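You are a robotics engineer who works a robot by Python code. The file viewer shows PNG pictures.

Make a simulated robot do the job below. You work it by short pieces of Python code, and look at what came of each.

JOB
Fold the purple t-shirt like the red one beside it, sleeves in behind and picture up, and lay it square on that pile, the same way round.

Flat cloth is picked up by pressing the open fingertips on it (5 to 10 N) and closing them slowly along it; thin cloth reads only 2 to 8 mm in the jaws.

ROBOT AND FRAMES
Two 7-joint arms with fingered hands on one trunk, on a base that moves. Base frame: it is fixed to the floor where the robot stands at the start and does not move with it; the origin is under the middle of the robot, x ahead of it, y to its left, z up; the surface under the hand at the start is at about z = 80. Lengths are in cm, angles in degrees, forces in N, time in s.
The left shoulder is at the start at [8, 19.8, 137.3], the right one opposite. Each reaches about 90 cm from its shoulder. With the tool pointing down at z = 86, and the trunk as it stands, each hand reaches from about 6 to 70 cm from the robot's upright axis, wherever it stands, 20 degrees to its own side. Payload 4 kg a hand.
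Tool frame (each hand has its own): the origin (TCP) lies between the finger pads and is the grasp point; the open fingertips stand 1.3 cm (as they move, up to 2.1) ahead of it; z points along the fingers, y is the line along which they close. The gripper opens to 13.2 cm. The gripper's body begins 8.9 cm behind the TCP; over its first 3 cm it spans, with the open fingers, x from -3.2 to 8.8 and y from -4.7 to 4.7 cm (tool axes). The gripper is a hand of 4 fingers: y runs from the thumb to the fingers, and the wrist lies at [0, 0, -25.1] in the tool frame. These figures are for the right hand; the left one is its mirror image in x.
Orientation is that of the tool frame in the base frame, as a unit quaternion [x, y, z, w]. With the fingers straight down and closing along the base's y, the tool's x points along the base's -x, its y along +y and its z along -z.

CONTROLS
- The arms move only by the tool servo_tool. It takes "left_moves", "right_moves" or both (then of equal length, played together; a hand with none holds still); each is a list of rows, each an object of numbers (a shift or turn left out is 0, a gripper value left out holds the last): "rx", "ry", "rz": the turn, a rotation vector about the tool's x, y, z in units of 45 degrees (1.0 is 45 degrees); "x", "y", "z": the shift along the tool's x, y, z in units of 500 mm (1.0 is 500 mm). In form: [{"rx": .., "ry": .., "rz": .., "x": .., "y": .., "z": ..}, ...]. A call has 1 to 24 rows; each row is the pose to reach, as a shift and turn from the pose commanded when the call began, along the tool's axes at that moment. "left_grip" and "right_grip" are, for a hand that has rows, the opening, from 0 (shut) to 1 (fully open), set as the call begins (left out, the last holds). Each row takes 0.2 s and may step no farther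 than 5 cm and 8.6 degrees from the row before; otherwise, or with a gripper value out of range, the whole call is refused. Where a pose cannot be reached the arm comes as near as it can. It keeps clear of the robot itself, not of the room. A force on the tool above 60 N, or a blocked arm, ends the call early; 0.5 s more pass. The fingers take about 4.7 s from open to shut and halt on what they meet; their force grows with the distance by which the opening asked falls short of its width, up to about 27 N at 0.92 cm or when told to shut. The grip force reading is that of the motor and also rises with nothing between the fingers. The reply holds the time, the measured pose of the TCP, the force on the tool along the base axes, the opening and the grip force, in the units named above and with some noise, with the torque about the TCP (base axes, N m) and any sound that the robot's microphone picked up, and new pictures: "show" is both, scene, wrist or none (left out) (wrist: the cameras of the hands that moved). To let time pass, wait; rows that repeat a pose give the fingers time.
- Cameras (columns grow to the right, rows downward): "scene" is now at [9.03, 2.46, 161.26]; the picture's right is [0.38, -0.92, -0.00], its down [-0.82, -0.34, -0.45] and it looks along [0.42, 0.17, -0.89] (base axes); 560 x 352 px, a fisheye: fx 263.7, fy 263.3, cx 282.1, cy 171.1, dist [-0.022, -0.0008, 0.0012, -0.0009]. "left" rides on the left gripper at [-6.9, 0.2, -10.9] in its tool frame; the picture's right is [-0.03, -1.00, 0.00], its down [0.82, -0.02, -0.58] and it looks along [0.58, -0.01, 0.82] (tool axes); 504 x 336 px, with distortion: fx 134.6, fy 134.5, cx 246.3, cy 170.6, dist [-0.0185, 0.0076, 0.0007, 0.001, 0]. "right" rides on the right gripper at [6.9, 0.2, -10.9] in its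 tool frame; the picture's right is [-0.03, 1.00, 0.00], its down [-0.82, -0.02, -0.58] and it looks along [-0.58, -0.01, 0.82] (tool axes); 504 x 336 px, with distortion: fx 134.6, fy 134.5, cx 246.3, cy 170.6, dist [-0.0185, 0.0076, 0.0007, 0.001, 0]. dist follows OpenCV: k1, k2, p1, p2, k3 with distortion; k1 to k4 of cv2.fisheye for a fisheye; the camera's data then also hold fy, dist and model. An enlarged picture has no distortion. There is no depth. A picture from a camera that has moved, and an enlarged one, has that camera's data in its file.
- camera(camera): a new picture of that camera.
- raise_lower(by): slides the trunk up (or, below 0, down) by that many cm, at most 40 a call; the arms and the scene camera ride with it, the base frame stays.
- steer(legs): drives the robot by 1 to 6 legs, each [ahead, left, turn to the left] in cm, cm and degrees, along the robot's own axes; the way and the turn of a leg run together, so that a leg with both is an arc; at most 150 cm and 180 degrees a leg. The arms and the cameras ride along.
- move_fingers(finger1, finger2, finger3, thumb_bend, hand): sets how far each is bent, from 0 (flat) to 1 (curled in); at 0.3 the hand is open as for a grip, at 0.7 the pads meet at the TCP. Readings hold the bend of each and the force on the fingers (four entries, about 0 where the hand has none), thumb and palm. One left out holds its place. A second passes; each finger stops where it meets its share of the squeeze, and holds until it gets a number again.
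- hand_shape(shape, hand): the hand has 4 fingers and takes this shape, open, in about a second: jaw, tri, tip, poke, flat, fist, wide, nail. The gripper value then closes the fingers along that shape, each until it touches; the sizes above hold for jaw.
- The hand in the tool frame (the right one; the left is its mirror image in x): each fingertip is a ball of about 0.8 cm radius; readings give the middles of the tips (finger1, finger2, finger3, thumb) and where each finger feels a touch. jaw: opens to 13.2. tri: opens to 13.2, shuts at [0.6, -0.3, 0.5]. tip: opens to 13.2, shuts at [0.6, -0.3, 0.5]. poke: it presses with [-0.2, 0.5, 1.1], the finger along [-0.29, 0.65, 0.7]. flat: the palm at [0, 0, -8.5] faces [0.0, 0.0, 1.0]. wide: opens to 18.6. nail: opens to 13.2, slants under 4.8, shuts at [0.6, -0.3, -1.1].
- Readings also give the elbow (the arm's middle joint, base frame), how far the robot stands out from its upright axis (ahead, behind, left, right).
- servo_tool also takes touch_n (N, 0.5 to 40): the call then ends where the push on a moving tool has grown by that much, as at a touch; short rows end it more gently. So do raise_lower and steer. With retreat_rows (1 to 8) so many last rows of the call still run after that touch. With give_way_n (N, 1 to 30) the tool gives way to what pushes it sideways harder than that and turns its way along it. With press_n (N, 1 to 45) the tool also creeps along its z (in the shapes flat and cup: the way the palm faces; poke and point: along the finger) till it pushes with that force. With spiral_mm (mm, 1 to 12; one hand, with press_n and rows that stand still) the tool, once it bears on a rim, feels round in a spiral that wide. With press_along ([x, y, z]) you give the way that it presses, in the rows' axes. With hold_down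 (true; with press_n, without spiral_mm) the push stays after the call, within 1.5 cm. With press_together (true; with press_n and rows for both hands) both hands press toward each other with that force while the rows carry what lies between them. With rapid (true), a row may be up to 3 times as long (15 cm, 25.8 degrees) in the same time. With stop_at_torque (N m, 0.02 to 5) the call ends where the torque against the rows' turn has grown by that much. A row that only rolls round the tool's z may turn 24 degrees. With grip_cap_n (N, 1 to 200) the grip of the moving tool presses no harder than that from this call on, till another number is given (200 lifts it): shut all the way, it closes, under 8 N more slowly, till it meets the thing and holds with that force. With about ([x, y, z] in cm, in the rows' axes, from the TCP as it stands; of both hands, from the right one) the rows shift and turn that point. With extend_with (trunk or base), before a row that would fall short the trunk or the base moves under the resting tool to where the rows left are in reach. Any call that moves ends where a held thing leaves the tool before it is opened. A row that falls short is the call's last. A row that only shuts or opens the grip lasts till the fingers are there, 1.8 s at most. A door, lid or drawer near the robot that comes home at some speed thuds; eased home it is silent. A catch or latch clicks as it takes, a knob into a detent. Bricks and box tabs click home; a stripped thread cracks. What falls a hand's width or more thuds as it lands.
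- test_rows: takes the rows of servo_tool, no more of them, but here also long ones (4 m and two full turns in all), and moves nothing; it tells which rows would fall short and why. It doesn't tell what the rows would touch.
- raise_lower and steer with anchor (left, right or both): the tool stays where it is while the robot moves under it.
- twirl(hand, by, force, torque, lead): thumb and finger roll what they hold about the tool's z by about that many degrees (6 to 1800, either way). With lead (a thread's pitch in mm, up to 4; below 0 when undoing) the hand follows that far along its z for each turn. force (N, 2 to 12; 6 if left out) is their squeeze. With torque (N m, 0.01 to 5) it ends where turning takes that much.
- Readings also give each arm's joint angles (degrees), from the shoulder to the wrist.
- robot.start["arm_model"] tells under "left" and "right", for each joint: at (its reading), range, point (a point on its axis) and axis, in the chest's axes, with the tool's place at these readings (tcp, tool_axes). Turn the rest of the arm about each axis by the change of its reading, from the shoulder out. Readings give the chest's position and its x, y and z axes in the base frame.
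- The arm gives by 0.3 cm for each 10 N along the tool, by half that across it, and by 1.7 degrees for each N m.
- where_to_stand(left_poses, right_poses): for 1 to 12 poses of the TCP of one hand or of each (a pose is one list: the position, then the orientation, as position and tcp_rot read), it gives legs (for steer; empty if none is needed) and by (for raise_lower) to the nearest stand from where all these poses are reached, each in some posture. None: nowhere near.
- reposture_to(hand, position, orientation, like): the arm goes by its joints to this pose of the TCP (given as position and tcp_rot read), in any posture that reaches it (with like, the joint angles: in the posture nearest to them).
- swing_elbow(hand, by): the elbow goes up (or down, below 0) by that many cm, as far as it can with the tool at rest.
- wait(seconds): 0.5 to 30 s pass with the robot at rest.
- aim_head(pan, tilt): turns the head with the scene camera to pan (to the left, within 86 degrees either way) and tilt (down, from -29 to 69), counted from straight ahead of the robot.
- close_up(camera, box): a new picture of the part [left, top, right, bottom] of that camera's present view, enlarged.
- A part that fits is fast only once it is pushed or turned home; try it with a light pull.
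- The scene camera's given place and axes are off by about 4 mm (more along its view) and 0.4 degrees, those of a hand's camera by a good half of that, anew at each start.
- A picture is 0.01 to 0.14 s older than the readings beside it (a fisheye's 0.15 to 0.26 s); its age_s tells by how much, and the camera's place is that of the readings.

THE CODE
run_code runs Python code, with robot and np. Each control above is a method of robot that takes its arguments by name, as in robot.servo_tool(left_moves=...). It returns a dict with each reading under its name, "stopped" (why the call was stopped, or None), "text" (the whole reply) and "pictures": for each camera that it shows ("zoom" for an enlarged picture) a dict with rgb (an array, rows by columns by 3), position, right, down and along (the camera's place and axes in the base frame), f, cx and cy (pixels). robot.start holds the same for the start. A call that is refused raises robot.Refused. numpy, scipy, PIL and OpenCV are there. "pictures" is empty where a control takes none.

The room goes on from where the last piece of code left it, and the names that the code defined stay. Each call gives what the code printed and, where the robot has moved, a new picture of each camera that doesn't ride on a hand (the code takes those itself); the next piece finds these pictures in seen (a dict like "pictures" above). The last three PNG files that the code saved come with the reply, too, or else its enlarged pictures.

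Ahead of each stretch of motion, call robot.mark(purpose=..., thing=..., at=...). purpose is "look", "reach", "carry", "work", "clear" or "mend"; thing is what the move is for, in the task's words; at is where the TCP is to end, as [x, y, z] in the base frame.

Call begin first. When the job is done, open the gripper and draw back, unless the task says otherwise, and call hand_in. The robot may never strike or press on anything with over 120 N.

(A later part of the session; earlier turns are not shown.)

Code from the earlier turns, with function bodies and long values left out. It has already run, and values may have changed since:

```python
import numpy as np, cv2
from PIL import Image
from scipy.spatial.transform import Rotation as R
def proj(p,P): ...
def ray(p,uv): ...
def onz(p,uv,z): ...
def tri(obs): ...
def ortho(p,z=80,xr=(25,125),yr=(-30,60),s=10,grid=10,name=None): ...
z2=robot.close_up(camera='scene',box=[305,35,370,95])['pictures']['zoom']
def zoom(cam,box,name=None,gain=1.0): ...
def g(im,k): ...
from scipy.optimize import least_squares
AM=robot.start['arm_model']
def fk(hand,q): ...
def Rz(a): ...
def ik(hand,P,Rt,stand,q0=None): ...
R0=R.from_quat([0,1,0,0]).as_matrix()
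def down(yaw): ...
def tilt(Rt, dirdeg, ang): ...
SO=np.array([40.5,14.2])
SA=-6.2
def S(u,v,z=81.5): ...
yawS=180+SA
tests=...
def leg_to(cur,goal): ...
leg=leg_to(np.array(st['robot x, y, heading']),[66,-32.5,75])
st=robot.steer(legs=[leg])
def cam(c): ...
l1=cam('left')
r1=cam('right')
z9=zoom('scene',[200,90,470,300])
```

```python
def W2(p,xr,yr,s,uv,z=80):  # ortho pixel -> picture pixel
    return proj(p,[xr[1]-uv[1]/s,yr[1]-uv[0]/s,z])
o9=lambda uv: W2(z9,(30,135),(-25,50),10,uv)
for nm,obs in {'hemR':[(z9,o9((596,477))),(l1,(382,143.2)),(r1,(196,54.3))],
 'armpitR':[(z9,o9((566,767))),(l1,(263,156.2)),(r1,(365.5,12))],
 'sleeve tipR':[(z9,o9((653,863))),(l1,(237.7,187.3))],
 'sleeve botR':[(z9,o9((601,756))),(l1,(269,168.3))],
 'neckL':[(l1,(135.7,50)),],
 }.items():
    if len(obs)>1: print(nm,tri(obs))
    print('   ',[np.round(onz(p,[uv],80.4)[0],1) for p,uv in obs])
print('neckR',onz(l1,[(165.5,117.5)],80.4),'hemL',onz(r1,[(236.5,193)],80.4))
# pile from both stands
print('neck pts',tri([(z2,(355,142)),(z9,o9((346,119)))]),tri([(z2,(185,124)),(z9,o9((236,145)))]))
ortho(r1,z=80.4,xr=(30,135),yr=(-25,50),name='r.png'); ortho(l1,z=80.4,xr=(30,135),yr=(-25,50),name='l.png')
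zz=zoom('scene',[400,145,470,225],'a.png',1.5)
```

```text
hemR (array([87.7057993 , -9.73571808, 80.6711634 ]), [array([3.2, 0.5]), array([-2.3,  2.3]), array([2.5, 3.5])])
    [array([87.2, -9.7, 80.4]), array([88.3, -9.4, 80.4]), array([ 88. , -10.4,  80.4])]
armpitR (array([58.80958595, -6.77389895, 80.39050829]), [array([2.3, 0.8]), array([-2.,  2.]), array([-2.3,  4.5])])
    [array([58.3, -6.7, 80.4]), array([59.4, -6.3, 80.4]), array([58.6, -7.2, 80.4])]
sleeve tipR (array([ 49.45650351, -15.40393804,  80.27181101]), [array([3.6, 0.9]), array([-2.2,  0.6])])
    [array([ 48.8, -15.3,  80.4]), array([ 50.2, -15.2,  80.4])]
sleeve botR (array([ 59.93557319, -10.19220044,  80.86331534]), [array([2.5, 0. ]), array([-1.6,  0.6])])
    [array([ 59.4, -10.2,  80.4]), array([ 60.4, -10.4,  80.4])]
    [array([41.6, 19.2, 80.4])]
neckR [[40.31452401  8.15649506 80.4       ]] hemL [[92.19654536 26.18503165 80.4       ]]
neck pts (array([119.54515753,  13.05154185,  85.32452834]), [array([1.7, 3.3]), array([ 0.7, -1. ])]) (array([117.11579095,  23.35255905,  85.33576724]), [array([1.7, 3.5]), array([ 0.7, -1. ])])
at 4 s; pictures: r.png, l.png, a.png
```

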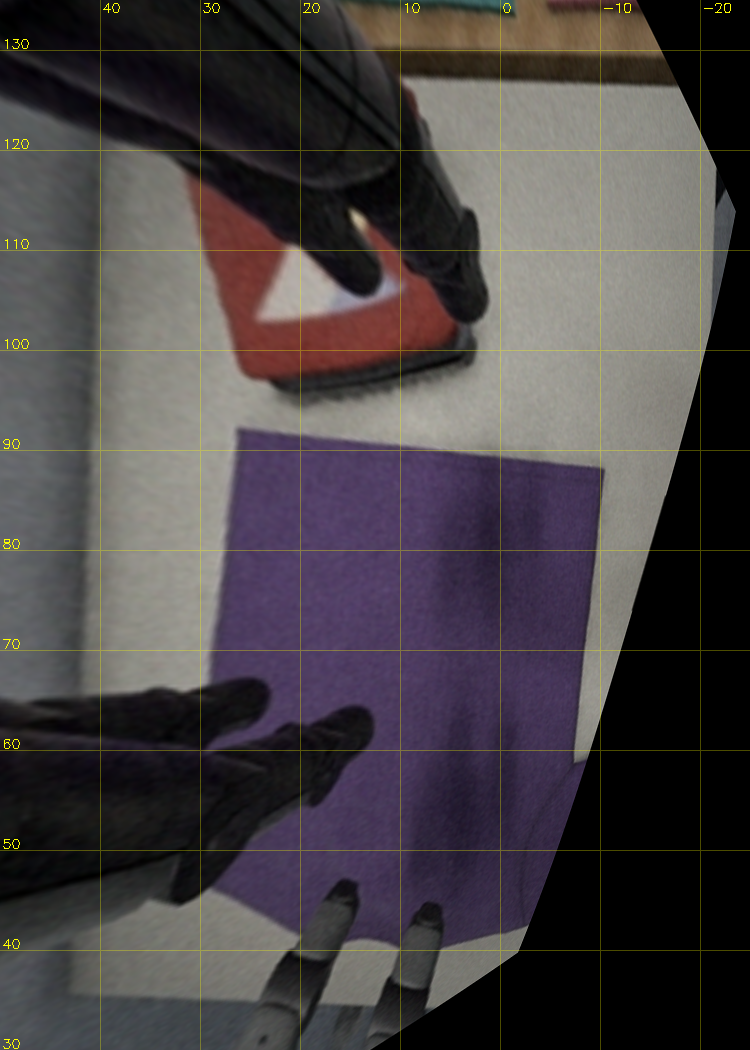

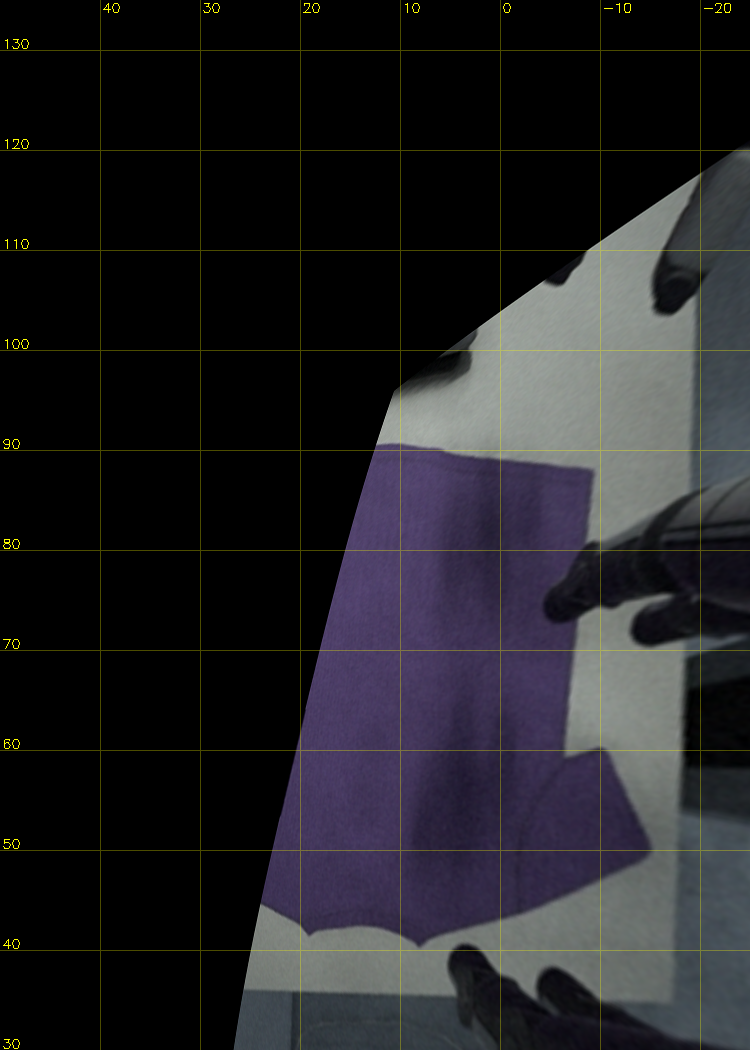

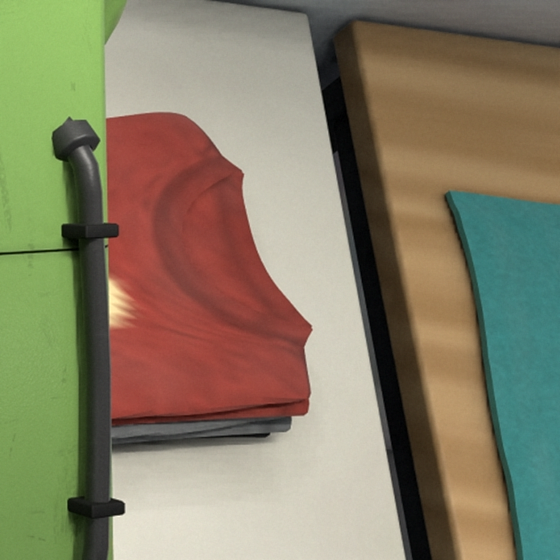

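```python
a=ortho(z2,z=85.3,xr=(90,126),yr=(-2,34),s=20,grid=5); b=ortho(zz,z=85.3,xr=(90,126),yr=(-2,34),s=20,grid=5)
Image.fromarray(g(np.hstack([a,b]),1.4)).save('a.png')
c=ortho(r1,z=85.3,xr=(90,126),yr=(-2,34),s=20,grid=5); Image.fromarray(g(c,1.5)).save('r.png')
print(tri([(z2,(140,322)),(r1,(205,196))]),tri([(z2,(92,372)),(r1,(221,195))]))
```

```text
(array([100.19297232,  20.77106833,  84.68646114]), [array([-0.2, -0.5]), array([ 0. , -0.1])]) (array([95.59435866, 22.12668199, 84.27937174]), [array([-0.1,  0.1]), array([-0. ,  0.1])])
at 4 s; pictures: a.png, r.png
```

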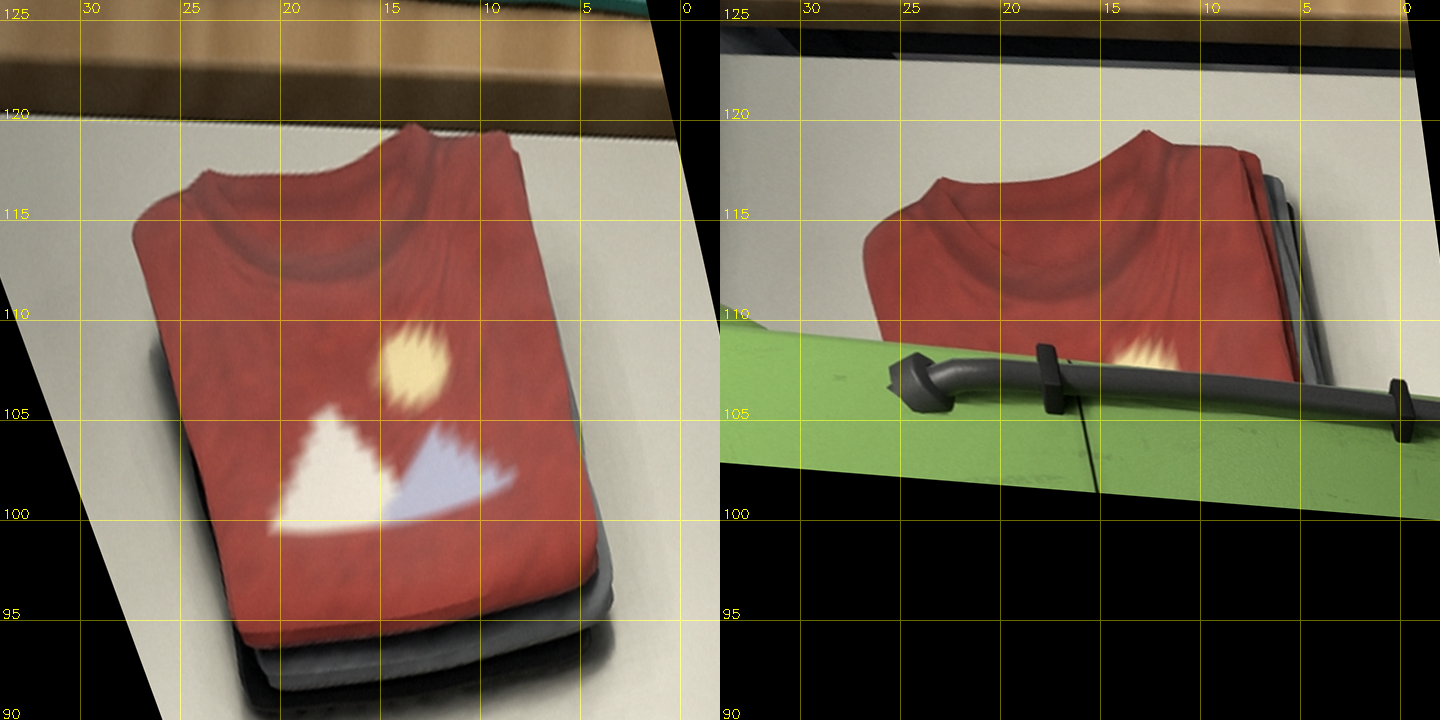

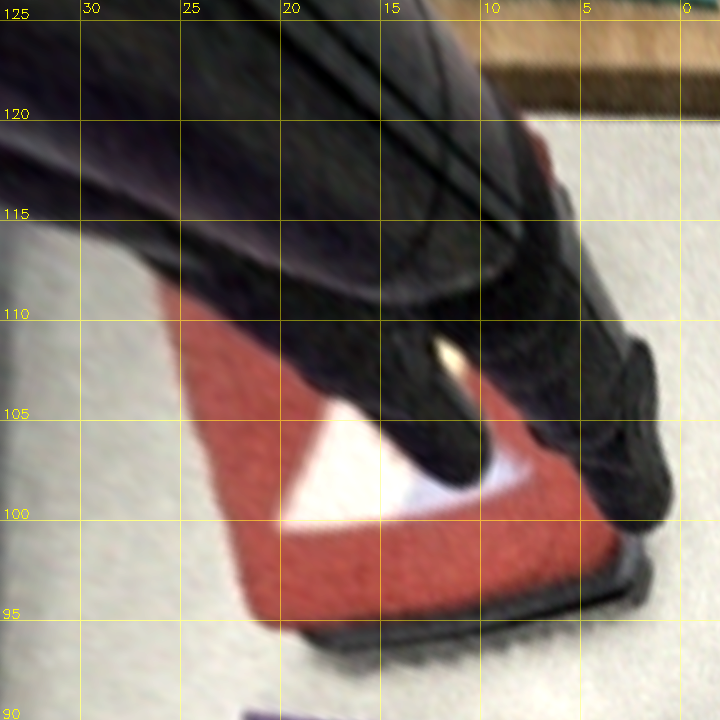

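```python
from scipy.spatial.transform import Slerp
from scipy.interpolate import CubicSpline, PchipInterpolator
SO=np.array([40.6,13.7]); SA=-6.1
def UV(P):
    w=Rz(-SA)@(np.array(P,float)-[SO[0],SO[1],0]); return np.round(w,2)
def pose(h): return np.array(st[h+'_position'],float), R.from_quat(st[h+'_tcp_rot']).as_matrix()
def to_rows(h,poses,start=None):
    P0,Rc=pose(h) if start is None else start; rows=[]
    for P,Rt in poses:
        d=Rc.T@(P-P0)/50; rv=R.from_matrix(Rc.T@Rt).as_rotvec(degrees=True)/45
        rows.append(dict(x=float(d[0]),y=float(d[1]),z=float(d[2]),rx=float(rv[0]),ry=float(rv[1]),rz=float(rv[2])))
    return rows
def ease(n,a=0.25):
    t=np.linspace(0,1,401); v=np.clip(np.minimum(t,1-t)/a+0.15,0,1); s=np.r_[0,np.cumsum((v[1:]+v[:-1])/2)]; s/=s[-1]
    return np.interp(np.arange(1,n+1)/n,t,s)
def path(h,way,n,ts=None,start=None,a=0.25):
    way=[pose(h) if start is None else start]+list(way)
    Ps=np.array([w[0] for w in way]); Rs=R.from_matrix(np.array([w[1] for w in way]))
    if ts is None:
        d=np.r_[0,np.cumsum(np.linalg.norm(np.diff(Ps,axis=0),axis=1)+1e-3)]; ts=d/d[-1]
    cs=PchipInterpolator(ts,Ps); sl=Slerp(ts,Rs); s=np.clip(ease(n,a),0,1)
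    return [(cs(t),sl(t).as_matrix()) for t in s]
def steps(h,poses):
    a=[pose(h)]+poses
    return round(max(np.linalg.norm(a[i+1][0]-a[i][0]) for i in range(len(poses))),2), round(max(np.degrees(R.from_matrix(a[i][1].T@a[i+1][1]).magnitude()) for i in range(len(poses))),2)
def brief():
    print('t',st['t'],'stopped',st['stopped'],{k:st[k] for k in st if k not in robot.start})
    for h in('left','right'):
        print(h,st[h+'_position'],'uv',UV(st[h+'_position']),'F',st[h+'_force'],'w',st[h+'_grip_width'],'gf',st[h+'_grasp_force'],'ff',st[h+'_finger forces'],'q',st[h+'_joint angles'])
        print('   tips',st[h+'_fingertips'],'bend',st[h+'_bend'])
    print('chest',st['chest position'],st['robot x, y, heading'])
def move(L=None,Rr=None,test=False,**kw):
    global st
    a={}
    if L: a['left_moves']=to_rows('left',L); print('L steps',steps('left',L))
    if Rr: a['right_moves']=to_rows('right',Rr); print('R steps',steps('right',Rr))
    if test:
        t=robot.test_rows(**a); print(t['text']); return t
    st=robot.servo_tool(**a,**kw); brief()
yA=180+SA; yB=90+SA
gL=S(14.3,22.3,86.5); gR=S(46.0,18.8,86.5)
robot.mark(purpose='reach',thing='purple t-shirt: wall-side sleeve and hem corner',at=[float(v) for v in S(14.3,22.3,82.5)])
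st=robot.raise_lower(by=-7); brief()
L=path('left',[(gL,down(yA))],16); Rr=path('right',[(gR,down(yB))],16)
move(L,Rr,test=True)
```

```text
t 5.9 stopped None {}
left [57.71, 4.55, 92.95] uv [17.99 -7.28 92.95] F [-0.4, 2.6, 0.7] w 13.18 gf 0.0 ff [0.0, 0.0, 0.1, 0.0, 0.1, 0.0] q [-3.8, -59.0, 88.6, 84.3, 117.6, 150.7, -148.6]
   tips [[-1.84, 7.32, 0.47], [1.77, 7.4, 0.52], [1.79, -7.33, 0.49], [-1.73, -7.44, 0.53]] bend [0.3, 0.3, 0.3, 0.3]
right [81.85, 2.29, 95.68] uv [42.23 -6.96 95.68] F [-0.2, -0.1, 0.9] w 13.18 gf 0.1 ff [0.0, 0.0, 0.1, 0.0, 0.0, 0.0] q [-24.5, -39.0, 89.6, 67.6, 105.4, 164.4, 39.9]
   tips [[1.76, 7.43, 0.47], [-1.84, 7.39, 0.49], [-1.8, -7.49, 0.52], [1.76, -7.44, 0.44]] bend [0.3, 0.3, 0.3, 0.3]
chest [66.38, -33.18, 130.57] [66.65, -33.18, 75.2]
L steps (np.float64(2.33), np.float64(7.52))
R steps (np.float64(2.11), np.float64(0.66))
every row is in reach
left fingertips at the last pose, as now bent (base frame): [[54.6, 27.1, 86.0], [58.2, 26.7, 86.0], [59.8, 41.4, 86.1], [56.2, 41.8, 86.1]]
right fingertips at the last pose, as now bent (base frame): [[80.7, 26.5, 86.1], [81.1, 30.0, 86.1], [95.8, 28.5, 86.1], [95.5, 24.9, 86.1]]
at 6 s; pictures: scene
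```

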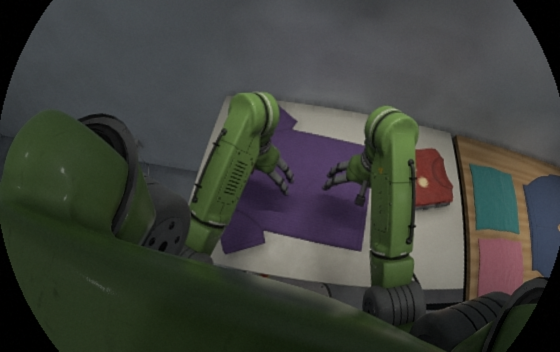

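```python
L=path('left',[(gL,down(yA))],17); Rr=path('right',[(gR,down(yB))],17)
move(L,Rr,left_grip=5.0/13.2,right_grip=4.5/13.2)
def wrist(k=1.4):
    global lc,rc
    lc=cam('left'); rc=cam('right')
    Image.fromarray(g(cv2.resize(lc['rgb'],None,fx=2,fy=2,interpolation=cv2.INTER_CUBIC),k)).save('l.png')
    Image.fromarray(g(cv2.resize(rc['rgb'],None,fx=2,fy=2,interpolation=cv2.INTER_CUBIC),k)).save('r.png')
def orthoS(p,z,ur,vr,s=20,grid=5,k=1.4,marks=()):
    us=ur[0]+np.arange(int((ur[1]-ur[0])*s))/s; vs=vr[1]-np.arange(int((vr[1]-vr[0])*s))/s
    U,V=np.meshgrid(us,vs); c,sn=np.cos(np.radians(SA)),np.sin(np.radians(SA))
    uv=proj(p,np.stack([SO[0]+c*U-sn*V,SO[1]+sn*U+c*V,np.full_like(U,z)],-1)).astype(np.float32)
    im=g(cv2.remap(np.ascontiguousarray(p['rgb']),uv[...,0],uv[...,1],cv2.INTER_CUBIC),k); o=im.copy()
    for u in np.arange(np.ceil(ur[0]/grid)*grid,ur[1],grid):
        x=int(round((u-ur[0])*s)); cv2.line(o,(x,0),(x,im.shape[0]),(255,255,0),1)
        for I in(im,o): cv2.putText(I,'%d'%u,(x+2,12),0,0.45,(255,255,0),1)
    for v in np.arange(np.ceil(vr[0]/grid)*grid,vr[1],grid):
        y=int(round((vr[1]-v)*s)); cv2.line(o,(0,y),(im.shape[1],y),(255,255,0),1)
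        for I in(im,o): cv2.putText(I,'%d'%v,(2,y-2),0,0.45,(255,255,0),1)
    im=cv2.addWeighted(im,0.7,o,0.3,0)
    for m in marks: cv2.circle(im,(int((m[0]-ur[0])*s),int((vr[1]-m[1])*s)),int(0.8*s),(0,255,0),1)
    return im
def tipsW(h):
    P,Rt=pose(h); return [P+Rt@np.array(t) for t in st[h+'_fingertips']]
def tipsUV(h): return [UV(t) for t in tipsW(h)]
wrist()
a=orthoS(lc,80.7,(2,28),(10,34),marks=tipsUV('left')); b=orthoS(rc,80.7,(34,60),(4,28),marks=tipsUV('right'))
Image.fromarray(np.hstack([a,b])).save('a.png')
```

```text
L steps (np.float64(2.19), np.float64(7.08))
R steps (np.float64(1.98), np.float64(0.62))
t 10.3 stopped None {"left joints allow a turn about the tool's z of": [140.0, -220.0], "right joints allow a turn about the tool's z of": [120.0, -230.0]}
left [57.19, 34.23, 86.49] uv [14.31 22.18 86.49] F [1.4, 1.1, 2.3] w 4.93 gf 0.1 ff [0.0, 0.1, 0.0, 0.1, 0.0, 0.0] q [6.5, 30.1, 25.9, 45.4, 135.2, 126.6, -42.7]
   tips [[-1.77, 3.35, 0.58], [1.76, 3.26, 0.48], [1.76, -3.28, 0.48], [-1.74, -3.32, 0.61]] bend [0.55, 0.55, 0.55, 0.55]
right [88.28, 27.45, 86.53] uv [45.95 18.74 86.53] F [0.3, 0.7, 0.2] w 4.51 gf 0.0 ff [0.0, 0.0, 0.1, 0.1, 0.0, 0.0] q [-13.9, 37.4, 27.2, 30.0, 141.5, 116.0, 56.7]
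   tips [[1.82, 3.21, 0.46], [-1.81, 3.1, 0.58], [-1.81, -2.95, 0.49], [1.78, -3.1, 0.48]] bend [0.56, 0.56, 0.56, 0.56]
chest [66.42, -32.82, 130.27] [66.65, -33.18, 75.2]
at 10 s; pictures: scene, l.png, r.png, a.png
```

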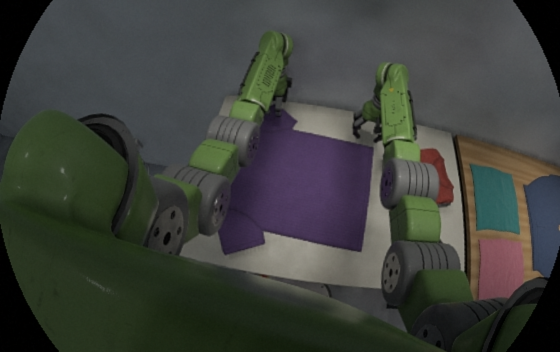

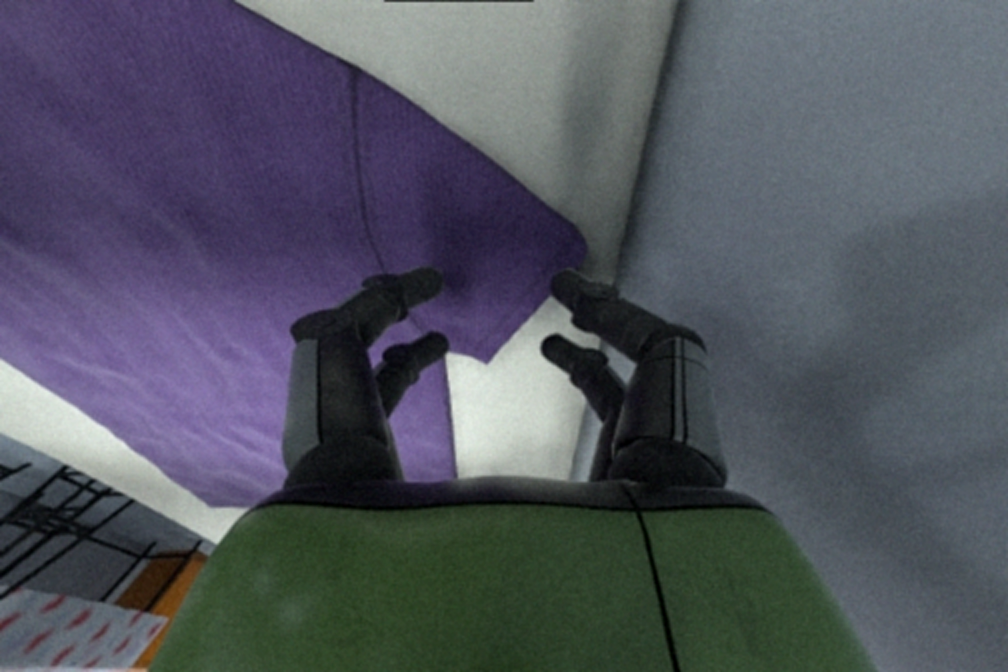

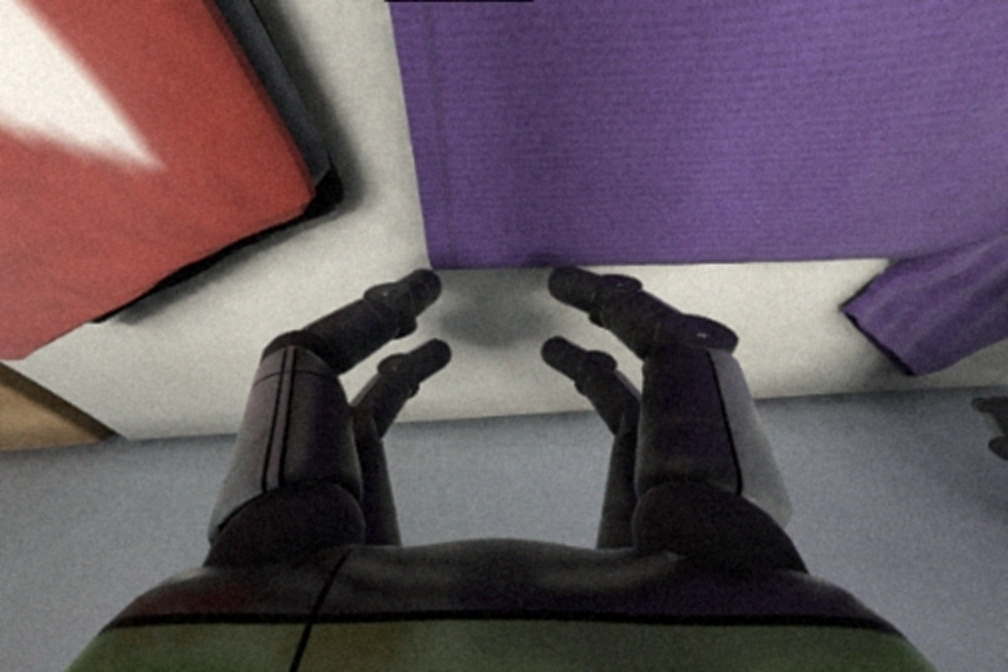

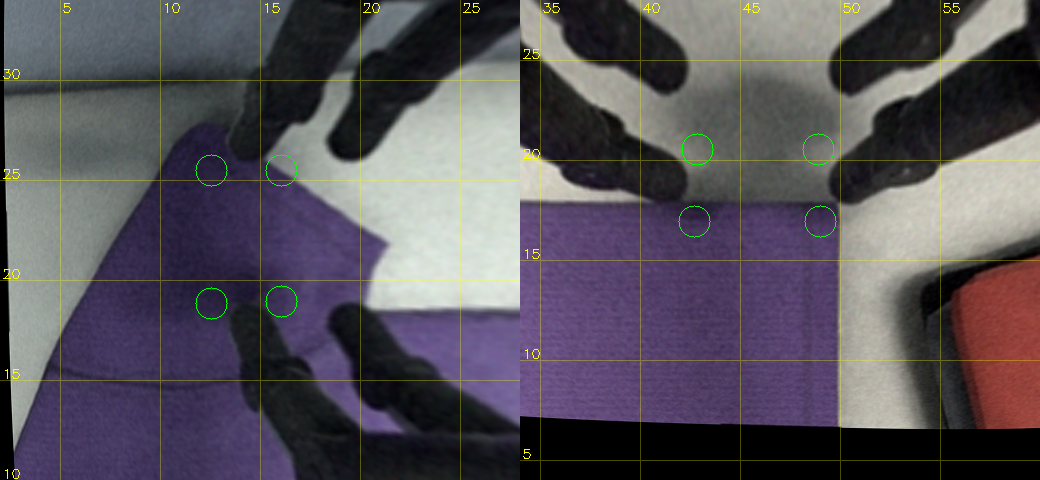

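```python
L=path('left',[(S(14.2,21.9,84.0),down(yA))],4); Rr=path('right',[(S(45.8,18.4,84.0),down(yB))],4)
L+= [L[-1]]*7; Rr+=[Rr[-1]]*7
move(L,Rr,press_n=7)
print(st['text'])
wrist()
```

```text
L steps (np.float64(0.77), np.float64(0.09))
R steps (np.float64(0.78), np.float64(0.08))
t 12.8 stopped None {'left_mean force': [0.48, 0.56, 1.6], 'right_mean force': [-0.53, 0.3, 0.3], "left joints allow a turn about the tool's z of": [140.0, -210.0], "right joints allow a turn about the tool's z of": [110.0, -240.0]}
left [57.0, 33.99, 83.75] uv [14.15 21.92 83.75] F [-0.2, 1.7, 1.0] w 4.93 gf 0.0 ff [0.0, 0.0, 0.0, 0.0, 0.0, 0.0] q [6.7, 29.9, 22.5, 45.8, 138.5, 121.0, -39.5]
   tips [[-1.77, 3.35, 0.58], [1.76, 3.26, 0.48], [1.76, -3.28, 0.48], [-1.74, -3.32, 0.61]] bend [0.55, 0.55, 0.55, 0.55]
right [88.16, 27.15, 82.23] uv [45.86 18.43 82.23] F [-0.7, -1.1, -0.4] w 4.51 gf 0.0 ff [0.1, 0.0, 0.0, 0.0, 0.1, 0.0] q [-14.3, 39.5, 19.8, 29.5, 145.3, 107.6, 61.4]
   tips [[1.82, 3.21, 0.46], [-1.81, 3.1, 0.58], [-1.81, -2.95, 0.49], [1.78, -3.1, 0.48]] bend [0.56, 0.56, 0.56, 0.56]
chest [66.42, -32.83, 130.27] [66.65, -33.18, 75.2]
t: 12.8
left_position: [57.0, 33.99, 83.75]
left_tcp_rot: [0.999, -0.053, 0.0, -0.002]
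left_force: [-0.2, 1.7, 1.0]
left_mean force: [0.48, 0.56, 1.6]
left_ft_torque: [-0.24, -0.19, 0.05]
left_grip_width: 4.93
left_grasp_force: 0.0
left_shape: jaw
left_bend: [0.55, 0.55, 0.55, 0.55]
left_finger forces: [0.0, 0.0, 0.0, 0.0, 0.0, 0.0]
left_fingertips: [[-1.77, 3.35, 0.58], [1.76, 3.26, 0.48], [1.76, -3.28, 0.48], [-1.74, -3.32, 0.61]]
left_joint angles: [6.7, 29.9, 22.5, 45.8, 138.5, 121.0, -39.5]
left_elbow: [52.7, 3.1, 108.3]
right_position: [88.16, 27.15, 82.23]
right_tcp_rot: [-0.668, 0.744, -0.002, 0.002]
right_force: [-0.7, -1.1, -0.4]
right_mean force: [-0.53, 0.3, 0.3]
right_ft_torque: [0.15, -0.11, 0.2]
right_grip_width: 4.51
right_grasp_force: 0.0
right_shape: jaw
right_bend: [0.56, 0.56, 0.56, 0.56]
right_finger forces: [0.1, 0.0, 0.0, 0.0, 0.1, 0.0]
right_fingertips: [[1.82, 3.21, 0.46], [-1.81, 3.1, 0.58], [-1.81, -2.95, 0.49], [1.78, -3.1, 0.48]]
right_joint angles: [-14.3, 39.5, 19.8, 29.5, 145.3, 107.6, 61.4]
right_elbow: [87.7, -3.6, 111.8]
left joints allow a turn about the tool's z of: [140.0, -210.0]
right joints allow a turn about the tool's z of: [110.0, -240.0]
trunk travel left (down, up): [-71.2, 12.8]
robot x, y, heading: [66.65, -33.18, 75.2]
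stands out: [70.0, 28.0, 36.0, 28.0]
chest position: [66.42, -32.83, 130.27]
chest axes: [[0.254, 0.9672, -0.0035], [-0.9672, 0.254, -0.0007], [0.0002, 0.0036, 1.0]]
head pan, tilt: [22.4, 63.1]
at 13 s; pictures: scene, l.png, r.png
```

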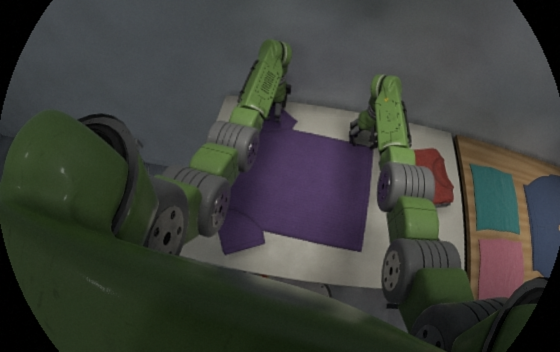

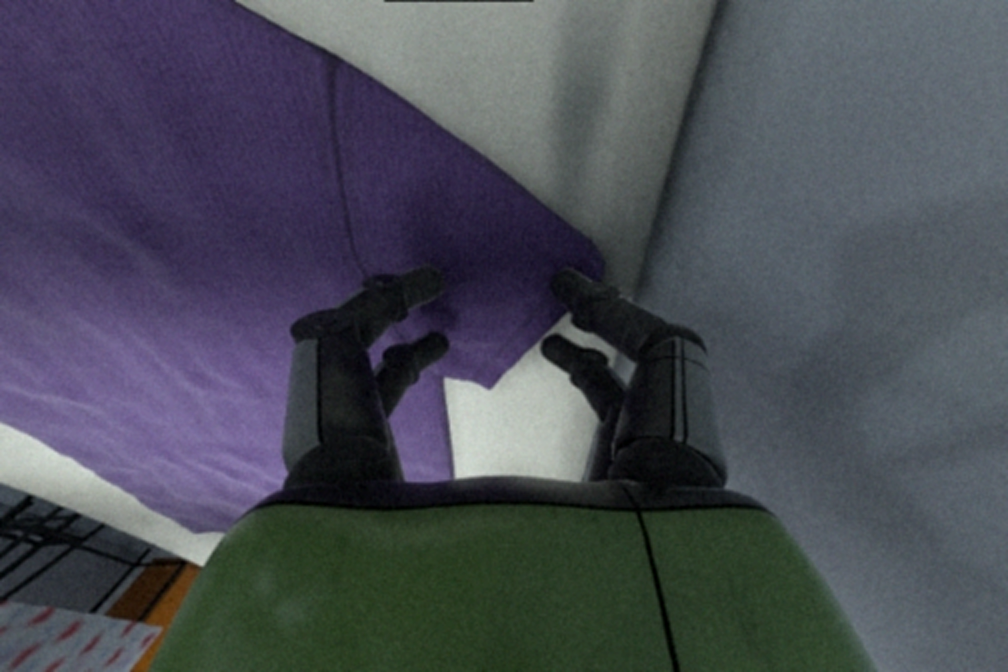

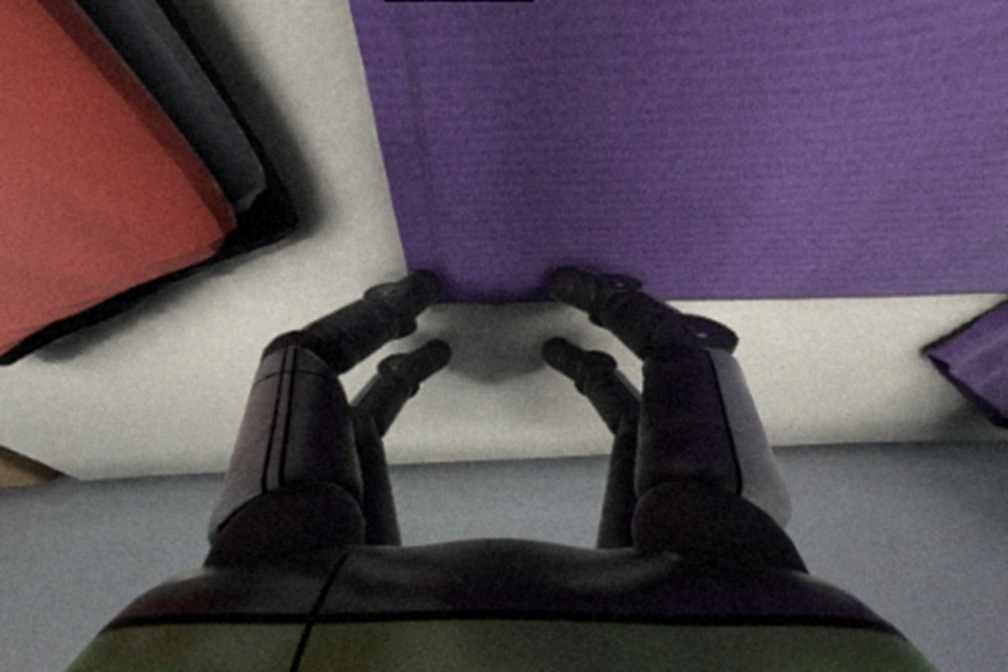

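```python
L=path('left',[(S(14.2,21.9,82.3),down(yA))],3); Rr=path('right',[(S(45.8,18.4,82.1),down(yB))],3)
L+= [L[-1]]*9; Rr+=[Rr[-1]]*9
move(L,Rr,press_n=7)
wrist()
```

```text
L steps (np.float64(0.59), np.float64(0.09))
R steps (np.float64(0.06), np.float64(0.13))
t 15.7 stopped None {'left_mean force': [1.24, 2.39, 5.27], 'right_mean force': [0.91, -1.09, 6.5], "left joints allow a turn about the tool's z of": [140.0, -210.0], "right joints allow a turn about the tool's z of": [110.0, -240.0]}
left [57.1, 33.99, 81.6] uv [14.25 21.93 81.6 ] F [1.2, 1.4, 7.9] w 5.06 gf 0.0 ff [0.0, 0.0, 0.0, 0.0, 0.1, 0.1] q [6.6, 31.8, 18.5, 44.2, 141.7, 115.4, -36.4]
   tips [[-1.77, 3.35, 0.58], [1.76, 3.26, 0.48], [1.81, -3.23, 0.53], [-1.78, -3.29, 0.5]] bend [0.55, 0.55, 0.55, 0.55]
right [88.04, 27.17, 81.57] uv [45.74 18.43 81.57] F [1.1, -1.0, 7.1] w 4.54 gf 0.1 ff [0.0, 0.0, 0.0, 0.0, 0.0, 0.1] q [-14.1, 40.7, 17.7, 28.9, 147.0, 105.3, 61.8]
   tips [[1.79, 3.02, 0.48], [-1.81, 3.1, 0.58], [-1.81, -2.95, 0.49], [1.85, -3.11, 0.54]] bend [0.57, 0.56, 0.56, 0.56]
chest [66.4, -33.07, 130.28] [66.65, -33.18, 75.2]
at 16 s; pictures: scene, l.png, r.png
```

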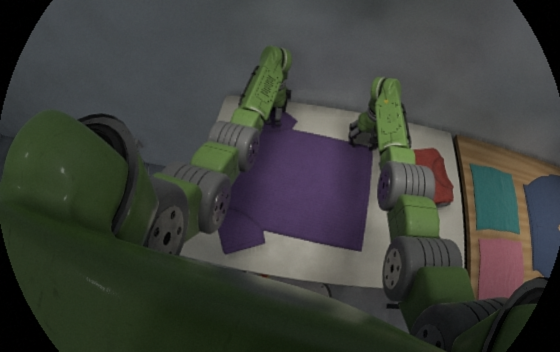

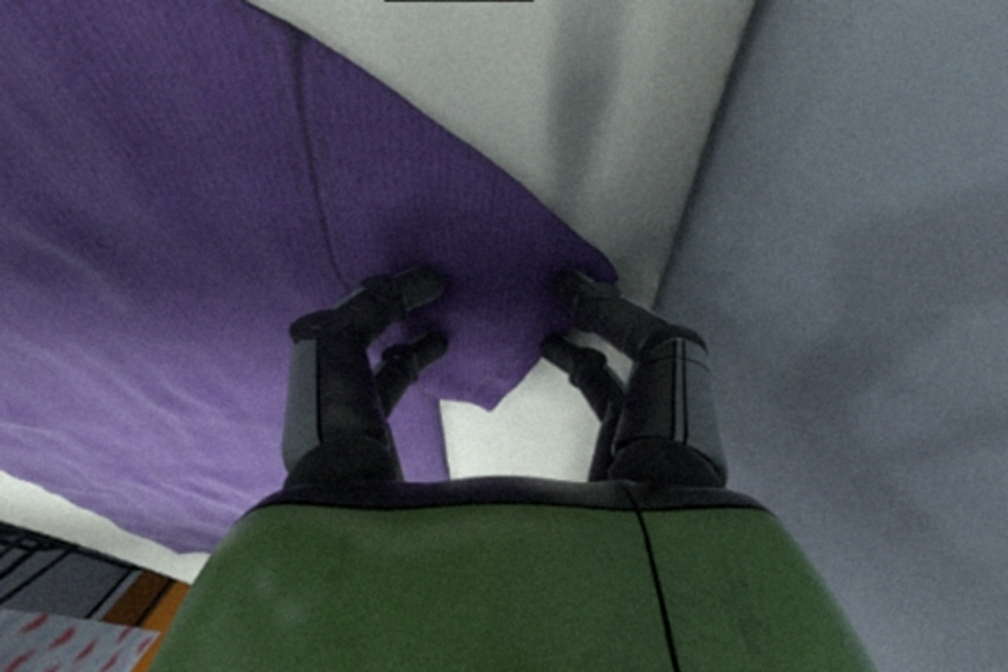

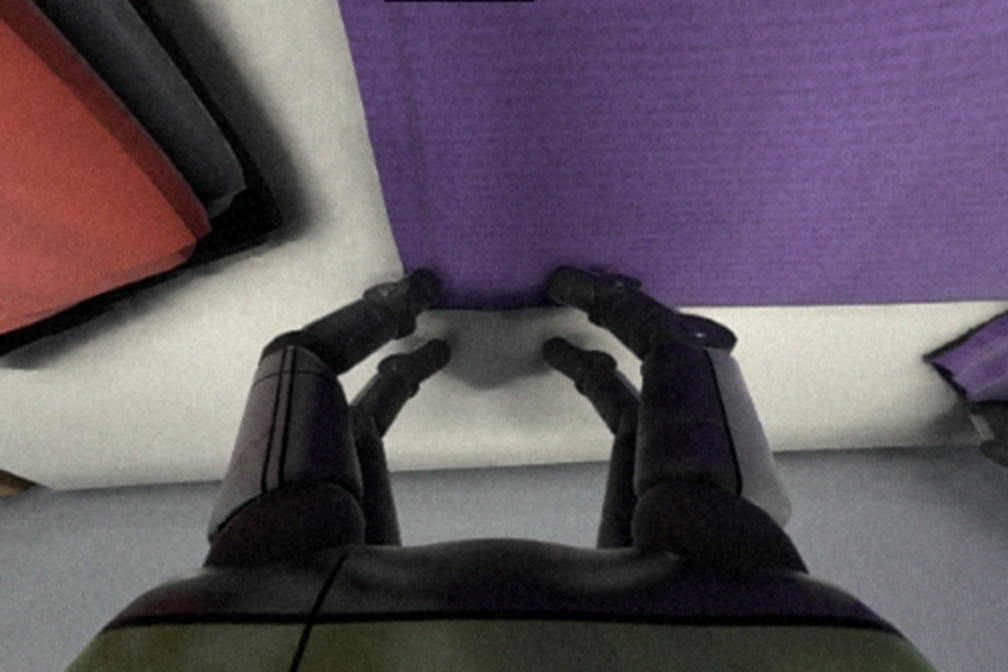

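```python
def lin(h,d,n,hold=0):
    P,Rt=pose(h); w=Rz(SA)@np.array(d,float)
    a=[(P+w*(i+1)/n,Rt) for i in range(n)]
    return a+[a[-1]]*hold
robot.mark(purpose='work',thing='purple t-shirt: pinch the wall-side sleeve and hem corner',at=[float(v) for v in S(14.2,19.8,81.6)])
move(lin('left',[0,-2.1,0],8,4),lin('right',[-1.7,0,0],7,5),press_n=7,left_grip=0,right_grip=0)
wrist()
```

```text
L steps (np.float64(0.26), np.float64(0.0))
R steps (np.float64(0.24), np.float64(0.0))
t 18.7 stopped None {'left_mean force': [0.47, 1.35, 7.2], 'right_mean force': [-0.55, 0.14, 6.76], "left joints allow a turn about the tool's z of": [140.0, -210.0], "right joints allow a turn about the tool's z of": [110.0, -240.0]}
left [56.9, 31.93, 81.63] uv [14.27 19.86 81.63] F [0.4, 2.0, 5.9] w 0.0 gf 26.9 ff [0.0, 0.0, 0.0, 0.1, 0.1, 0.0] q [6.5, 24.6, 23.2, 49.8, 139.3, 119.8, -38.6]
   tips [[-1.75, 1.09, 0.54], [1.78, 0.81, 0.66], [1.76, -0.79, 0.55], [-1.72, -0.38, 0.47]] bend [0.68, 0.7, 0.7, 0.7]
right [86.31, 27.43, 81.59] uv [43.99 18.51 81.59] F [-0.9, 0.4, 6.1] w 0.0 gf 26.8 ff [0.0, 0.0, 0.0, 0.0, 0.1, 0.0] q [-15.8, 42.0, 16.4, 28.5, 147.3, 104.7, 63.8]
   tips [[1.76, 0.89, 0.46], [-1.82, 0.5, 0.6], [-1.86, -0.49, 0.59], [1.9, -0.71, 0.47]] bend [0.69, 0.71, 0.71, 0.7]
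chest [66.39, -33.05, 130.27] [66.65, -33.18, 75.2]
at 19 s; pictures: scene, l.png, r.png
```

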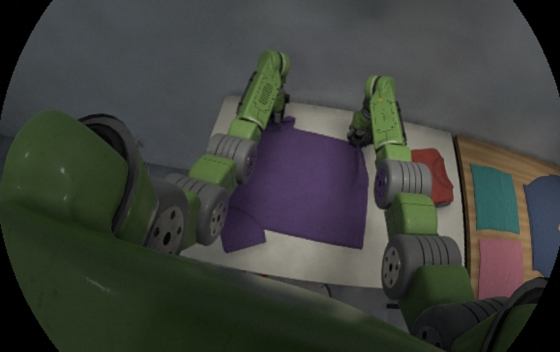

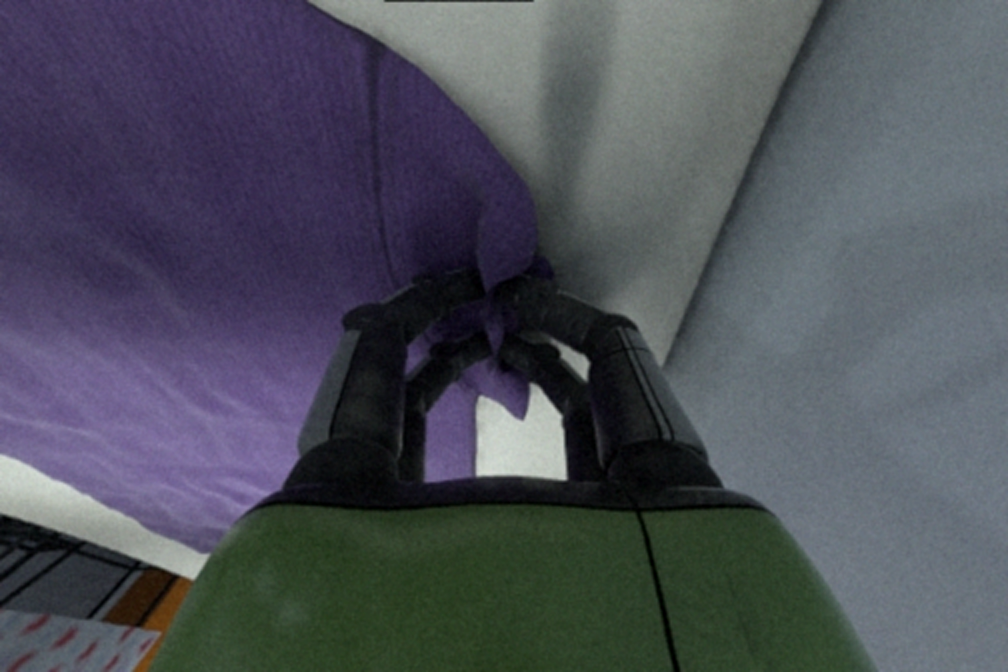

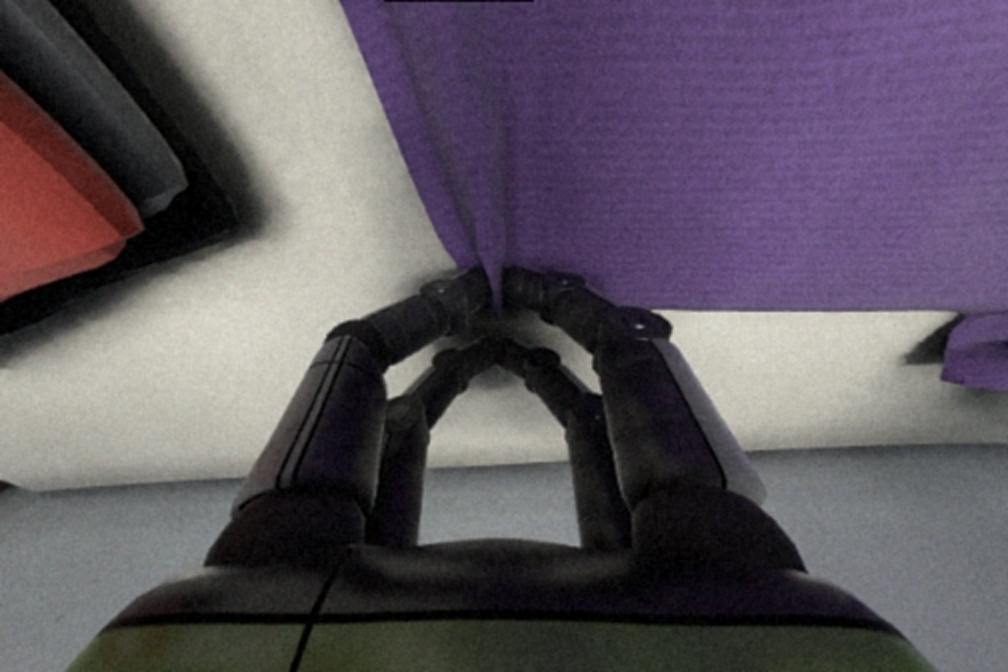

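```python
zoom('left',[190,90,310,215],'l.png',2.2); zoom('right',[190,90,310,215],'r.png',2.2)
def table(name='a.png',z=80.5,ur=(-6,62),vr=(-32,32),box=[205,95,400,285],s=13):
    global zt
    zt=zoom('scene',box); Image.fromarray(orthoS(zt,z,ur,vr,s=s,k=1.5)).save(name)
table()
```

```text
at 22 s; pictures: l.png, r.png, a.png
```

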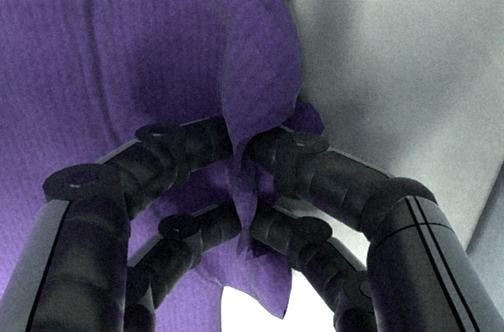

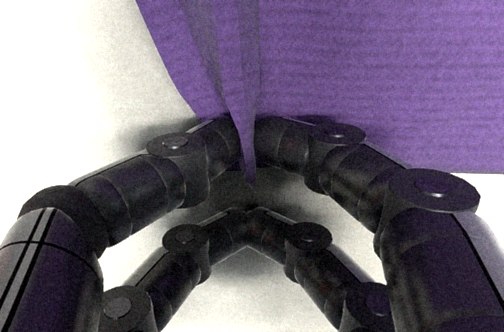

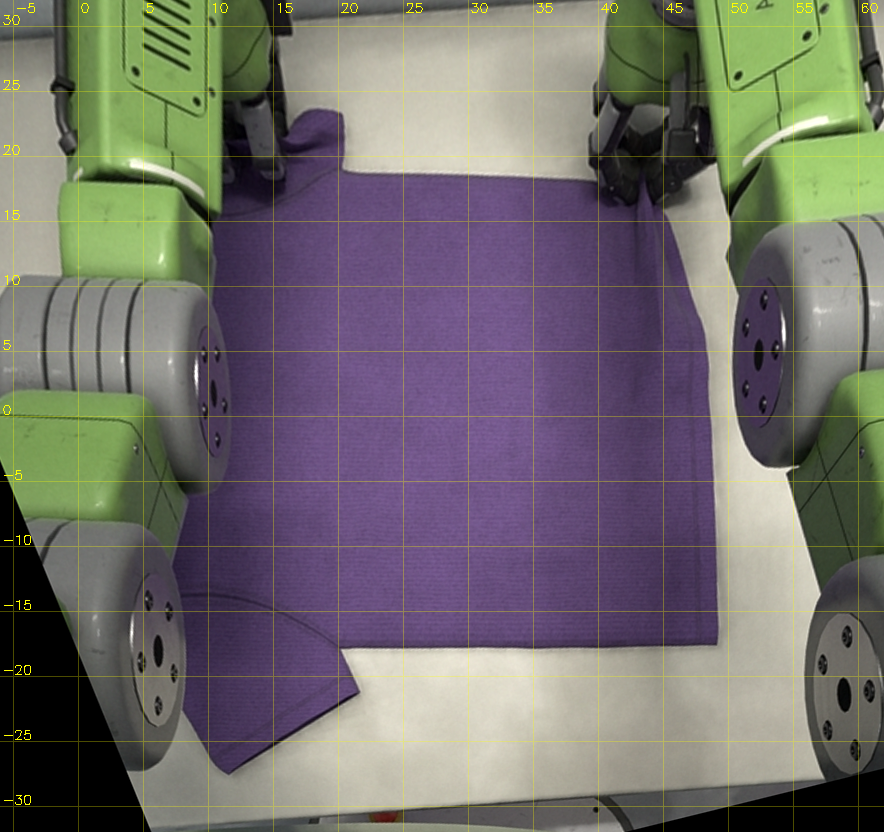

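```python
def arc(u0,u1,v0,v1,z0,z1,hgt,R0_,tdir,tang,off,n):
    out=[]
    for s in ease(n,0.2):
        th=np.pi*s; k=(1-np.cos(th))/2; k=0.6*k+0.4*s
        Pp=S(u0+(u1-u0)*k,v0+(v1-v0)*k,z0+(z1-z0)*s+hgt*np.sin(th))
        Rt=tilt(R0_,tdir,tang*s)
        out.append((Pp-Rt@np.array(off),Rt))
    return out
offL=[0,0,0.5]; offR=[1.8,0,0.5]
L=arc(14.27,14.27,19.86,1.2,81.13,83.6,7.3,down(yA),90+SA,28,offL,16)
Rr=arc(44.0,44.2,16.7,4.0,81.1,83.0,4.9,down(yB),90+SA,33,offR,16)
print([UV(p[0]) for p in L[::3]],[UV(p[0]) for p in Rr[::3]])
move(L,Rr,test=True)
robot.mark(purpose='work',thing='purple t-shirt: fold the wall-side sleeve and side in',at=[float(v) for v in L[-1][0]])
move(L,Rr)
wrist(1.7); table()
```

```text
[array([14.27, 19.67, 82.2 ]), array([14.27, 17.11, 86.57]), array([14.27, 12.25, 89.78]), array([14.27,  6.8 , 89.75]), array([14.27,  2.49, 86.72]), array([14.27,  0.97, 84.04])] [array([44.  , 18.37, 82.01]), array([44.03, 16.59, 85.18]), array([44.08, 13.21, 87.61]), array([44.14,  9.41, 87.84]), array([44.18,  6.36, 86.06]), array([44.2 ,  5.24, 84.4 ])]
L steps (np.float64(2.02), np.float64(2.05))
R steps (np.float64(1.45), np.float64(2.41))
every row is in reach
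left fingertips at the last pose, as now bent (base frame): [[52.9, 12.6, 82.9], [56.5, 12.5, 82.9], [56.7, 13.9, 83.7], [53.1, 13.9, 83.6]]
right fingertips at the last pose, as now bent (base frame): [[84.1, 13.0, 82.5], [84.8, 16.0, 84.5], [85.8, 15.9, 84.5], [85.7, 12.7, 82.5]]
L steps (np.float64(2.02), np.float64(2.05))
R steps (np.float64(1.45), np.float64(2.41))
t 29.1 stopped None {"left joints allow a turn about the tool's z of": [150.0, -200.0], "right joints allow a turn about the tool's z of": [90.0, -250.0]}
left [54.83, 13.15, 83.86] uv [14.21  0.97 83.86] F [1.0, 0.0, -0.3] w 0.0 gf 26.3 ff [0.0, 0.1, 0.1, 0.0, 0.0, 0.0] q [3.4, -34.6, 29.4, 114.7, 147.1, 98.7, -25.5]
   tips [[-1.75, 1.09, 0.54], [1.86, 0.74, 0.5], [1.76, -0.79, 0.55], [-1.72, -0.38, 0.47]] bend [0.69, 0.7, 0.7, 0.7]
right [85.13, 14.11, 84.01] uv [44.23  5.14 84.01] F [-0.7, -0.4, 1.0] w 0.0 gf 26.9 ff [0.0, 0.0, 0.0, 0.1, 0.0, 0.0] q [-21.9, -24.0, 39.3, 91.7, 146.1, 89.5, 77.1]
   tips [[1.79, 0.9, 0.64], [-1.82, 0.5, 0.6], [-1.86, -0.49, 0.59], [1.9, -0.71, 0.47]] bend [0.69, 0.71, 0.71, 0.7]
chest [66.39, -33.19, 130.27] [66.65, -33.18, 75.2]
at 30 s; pictures: scene, l.png, r.png, a.png
```

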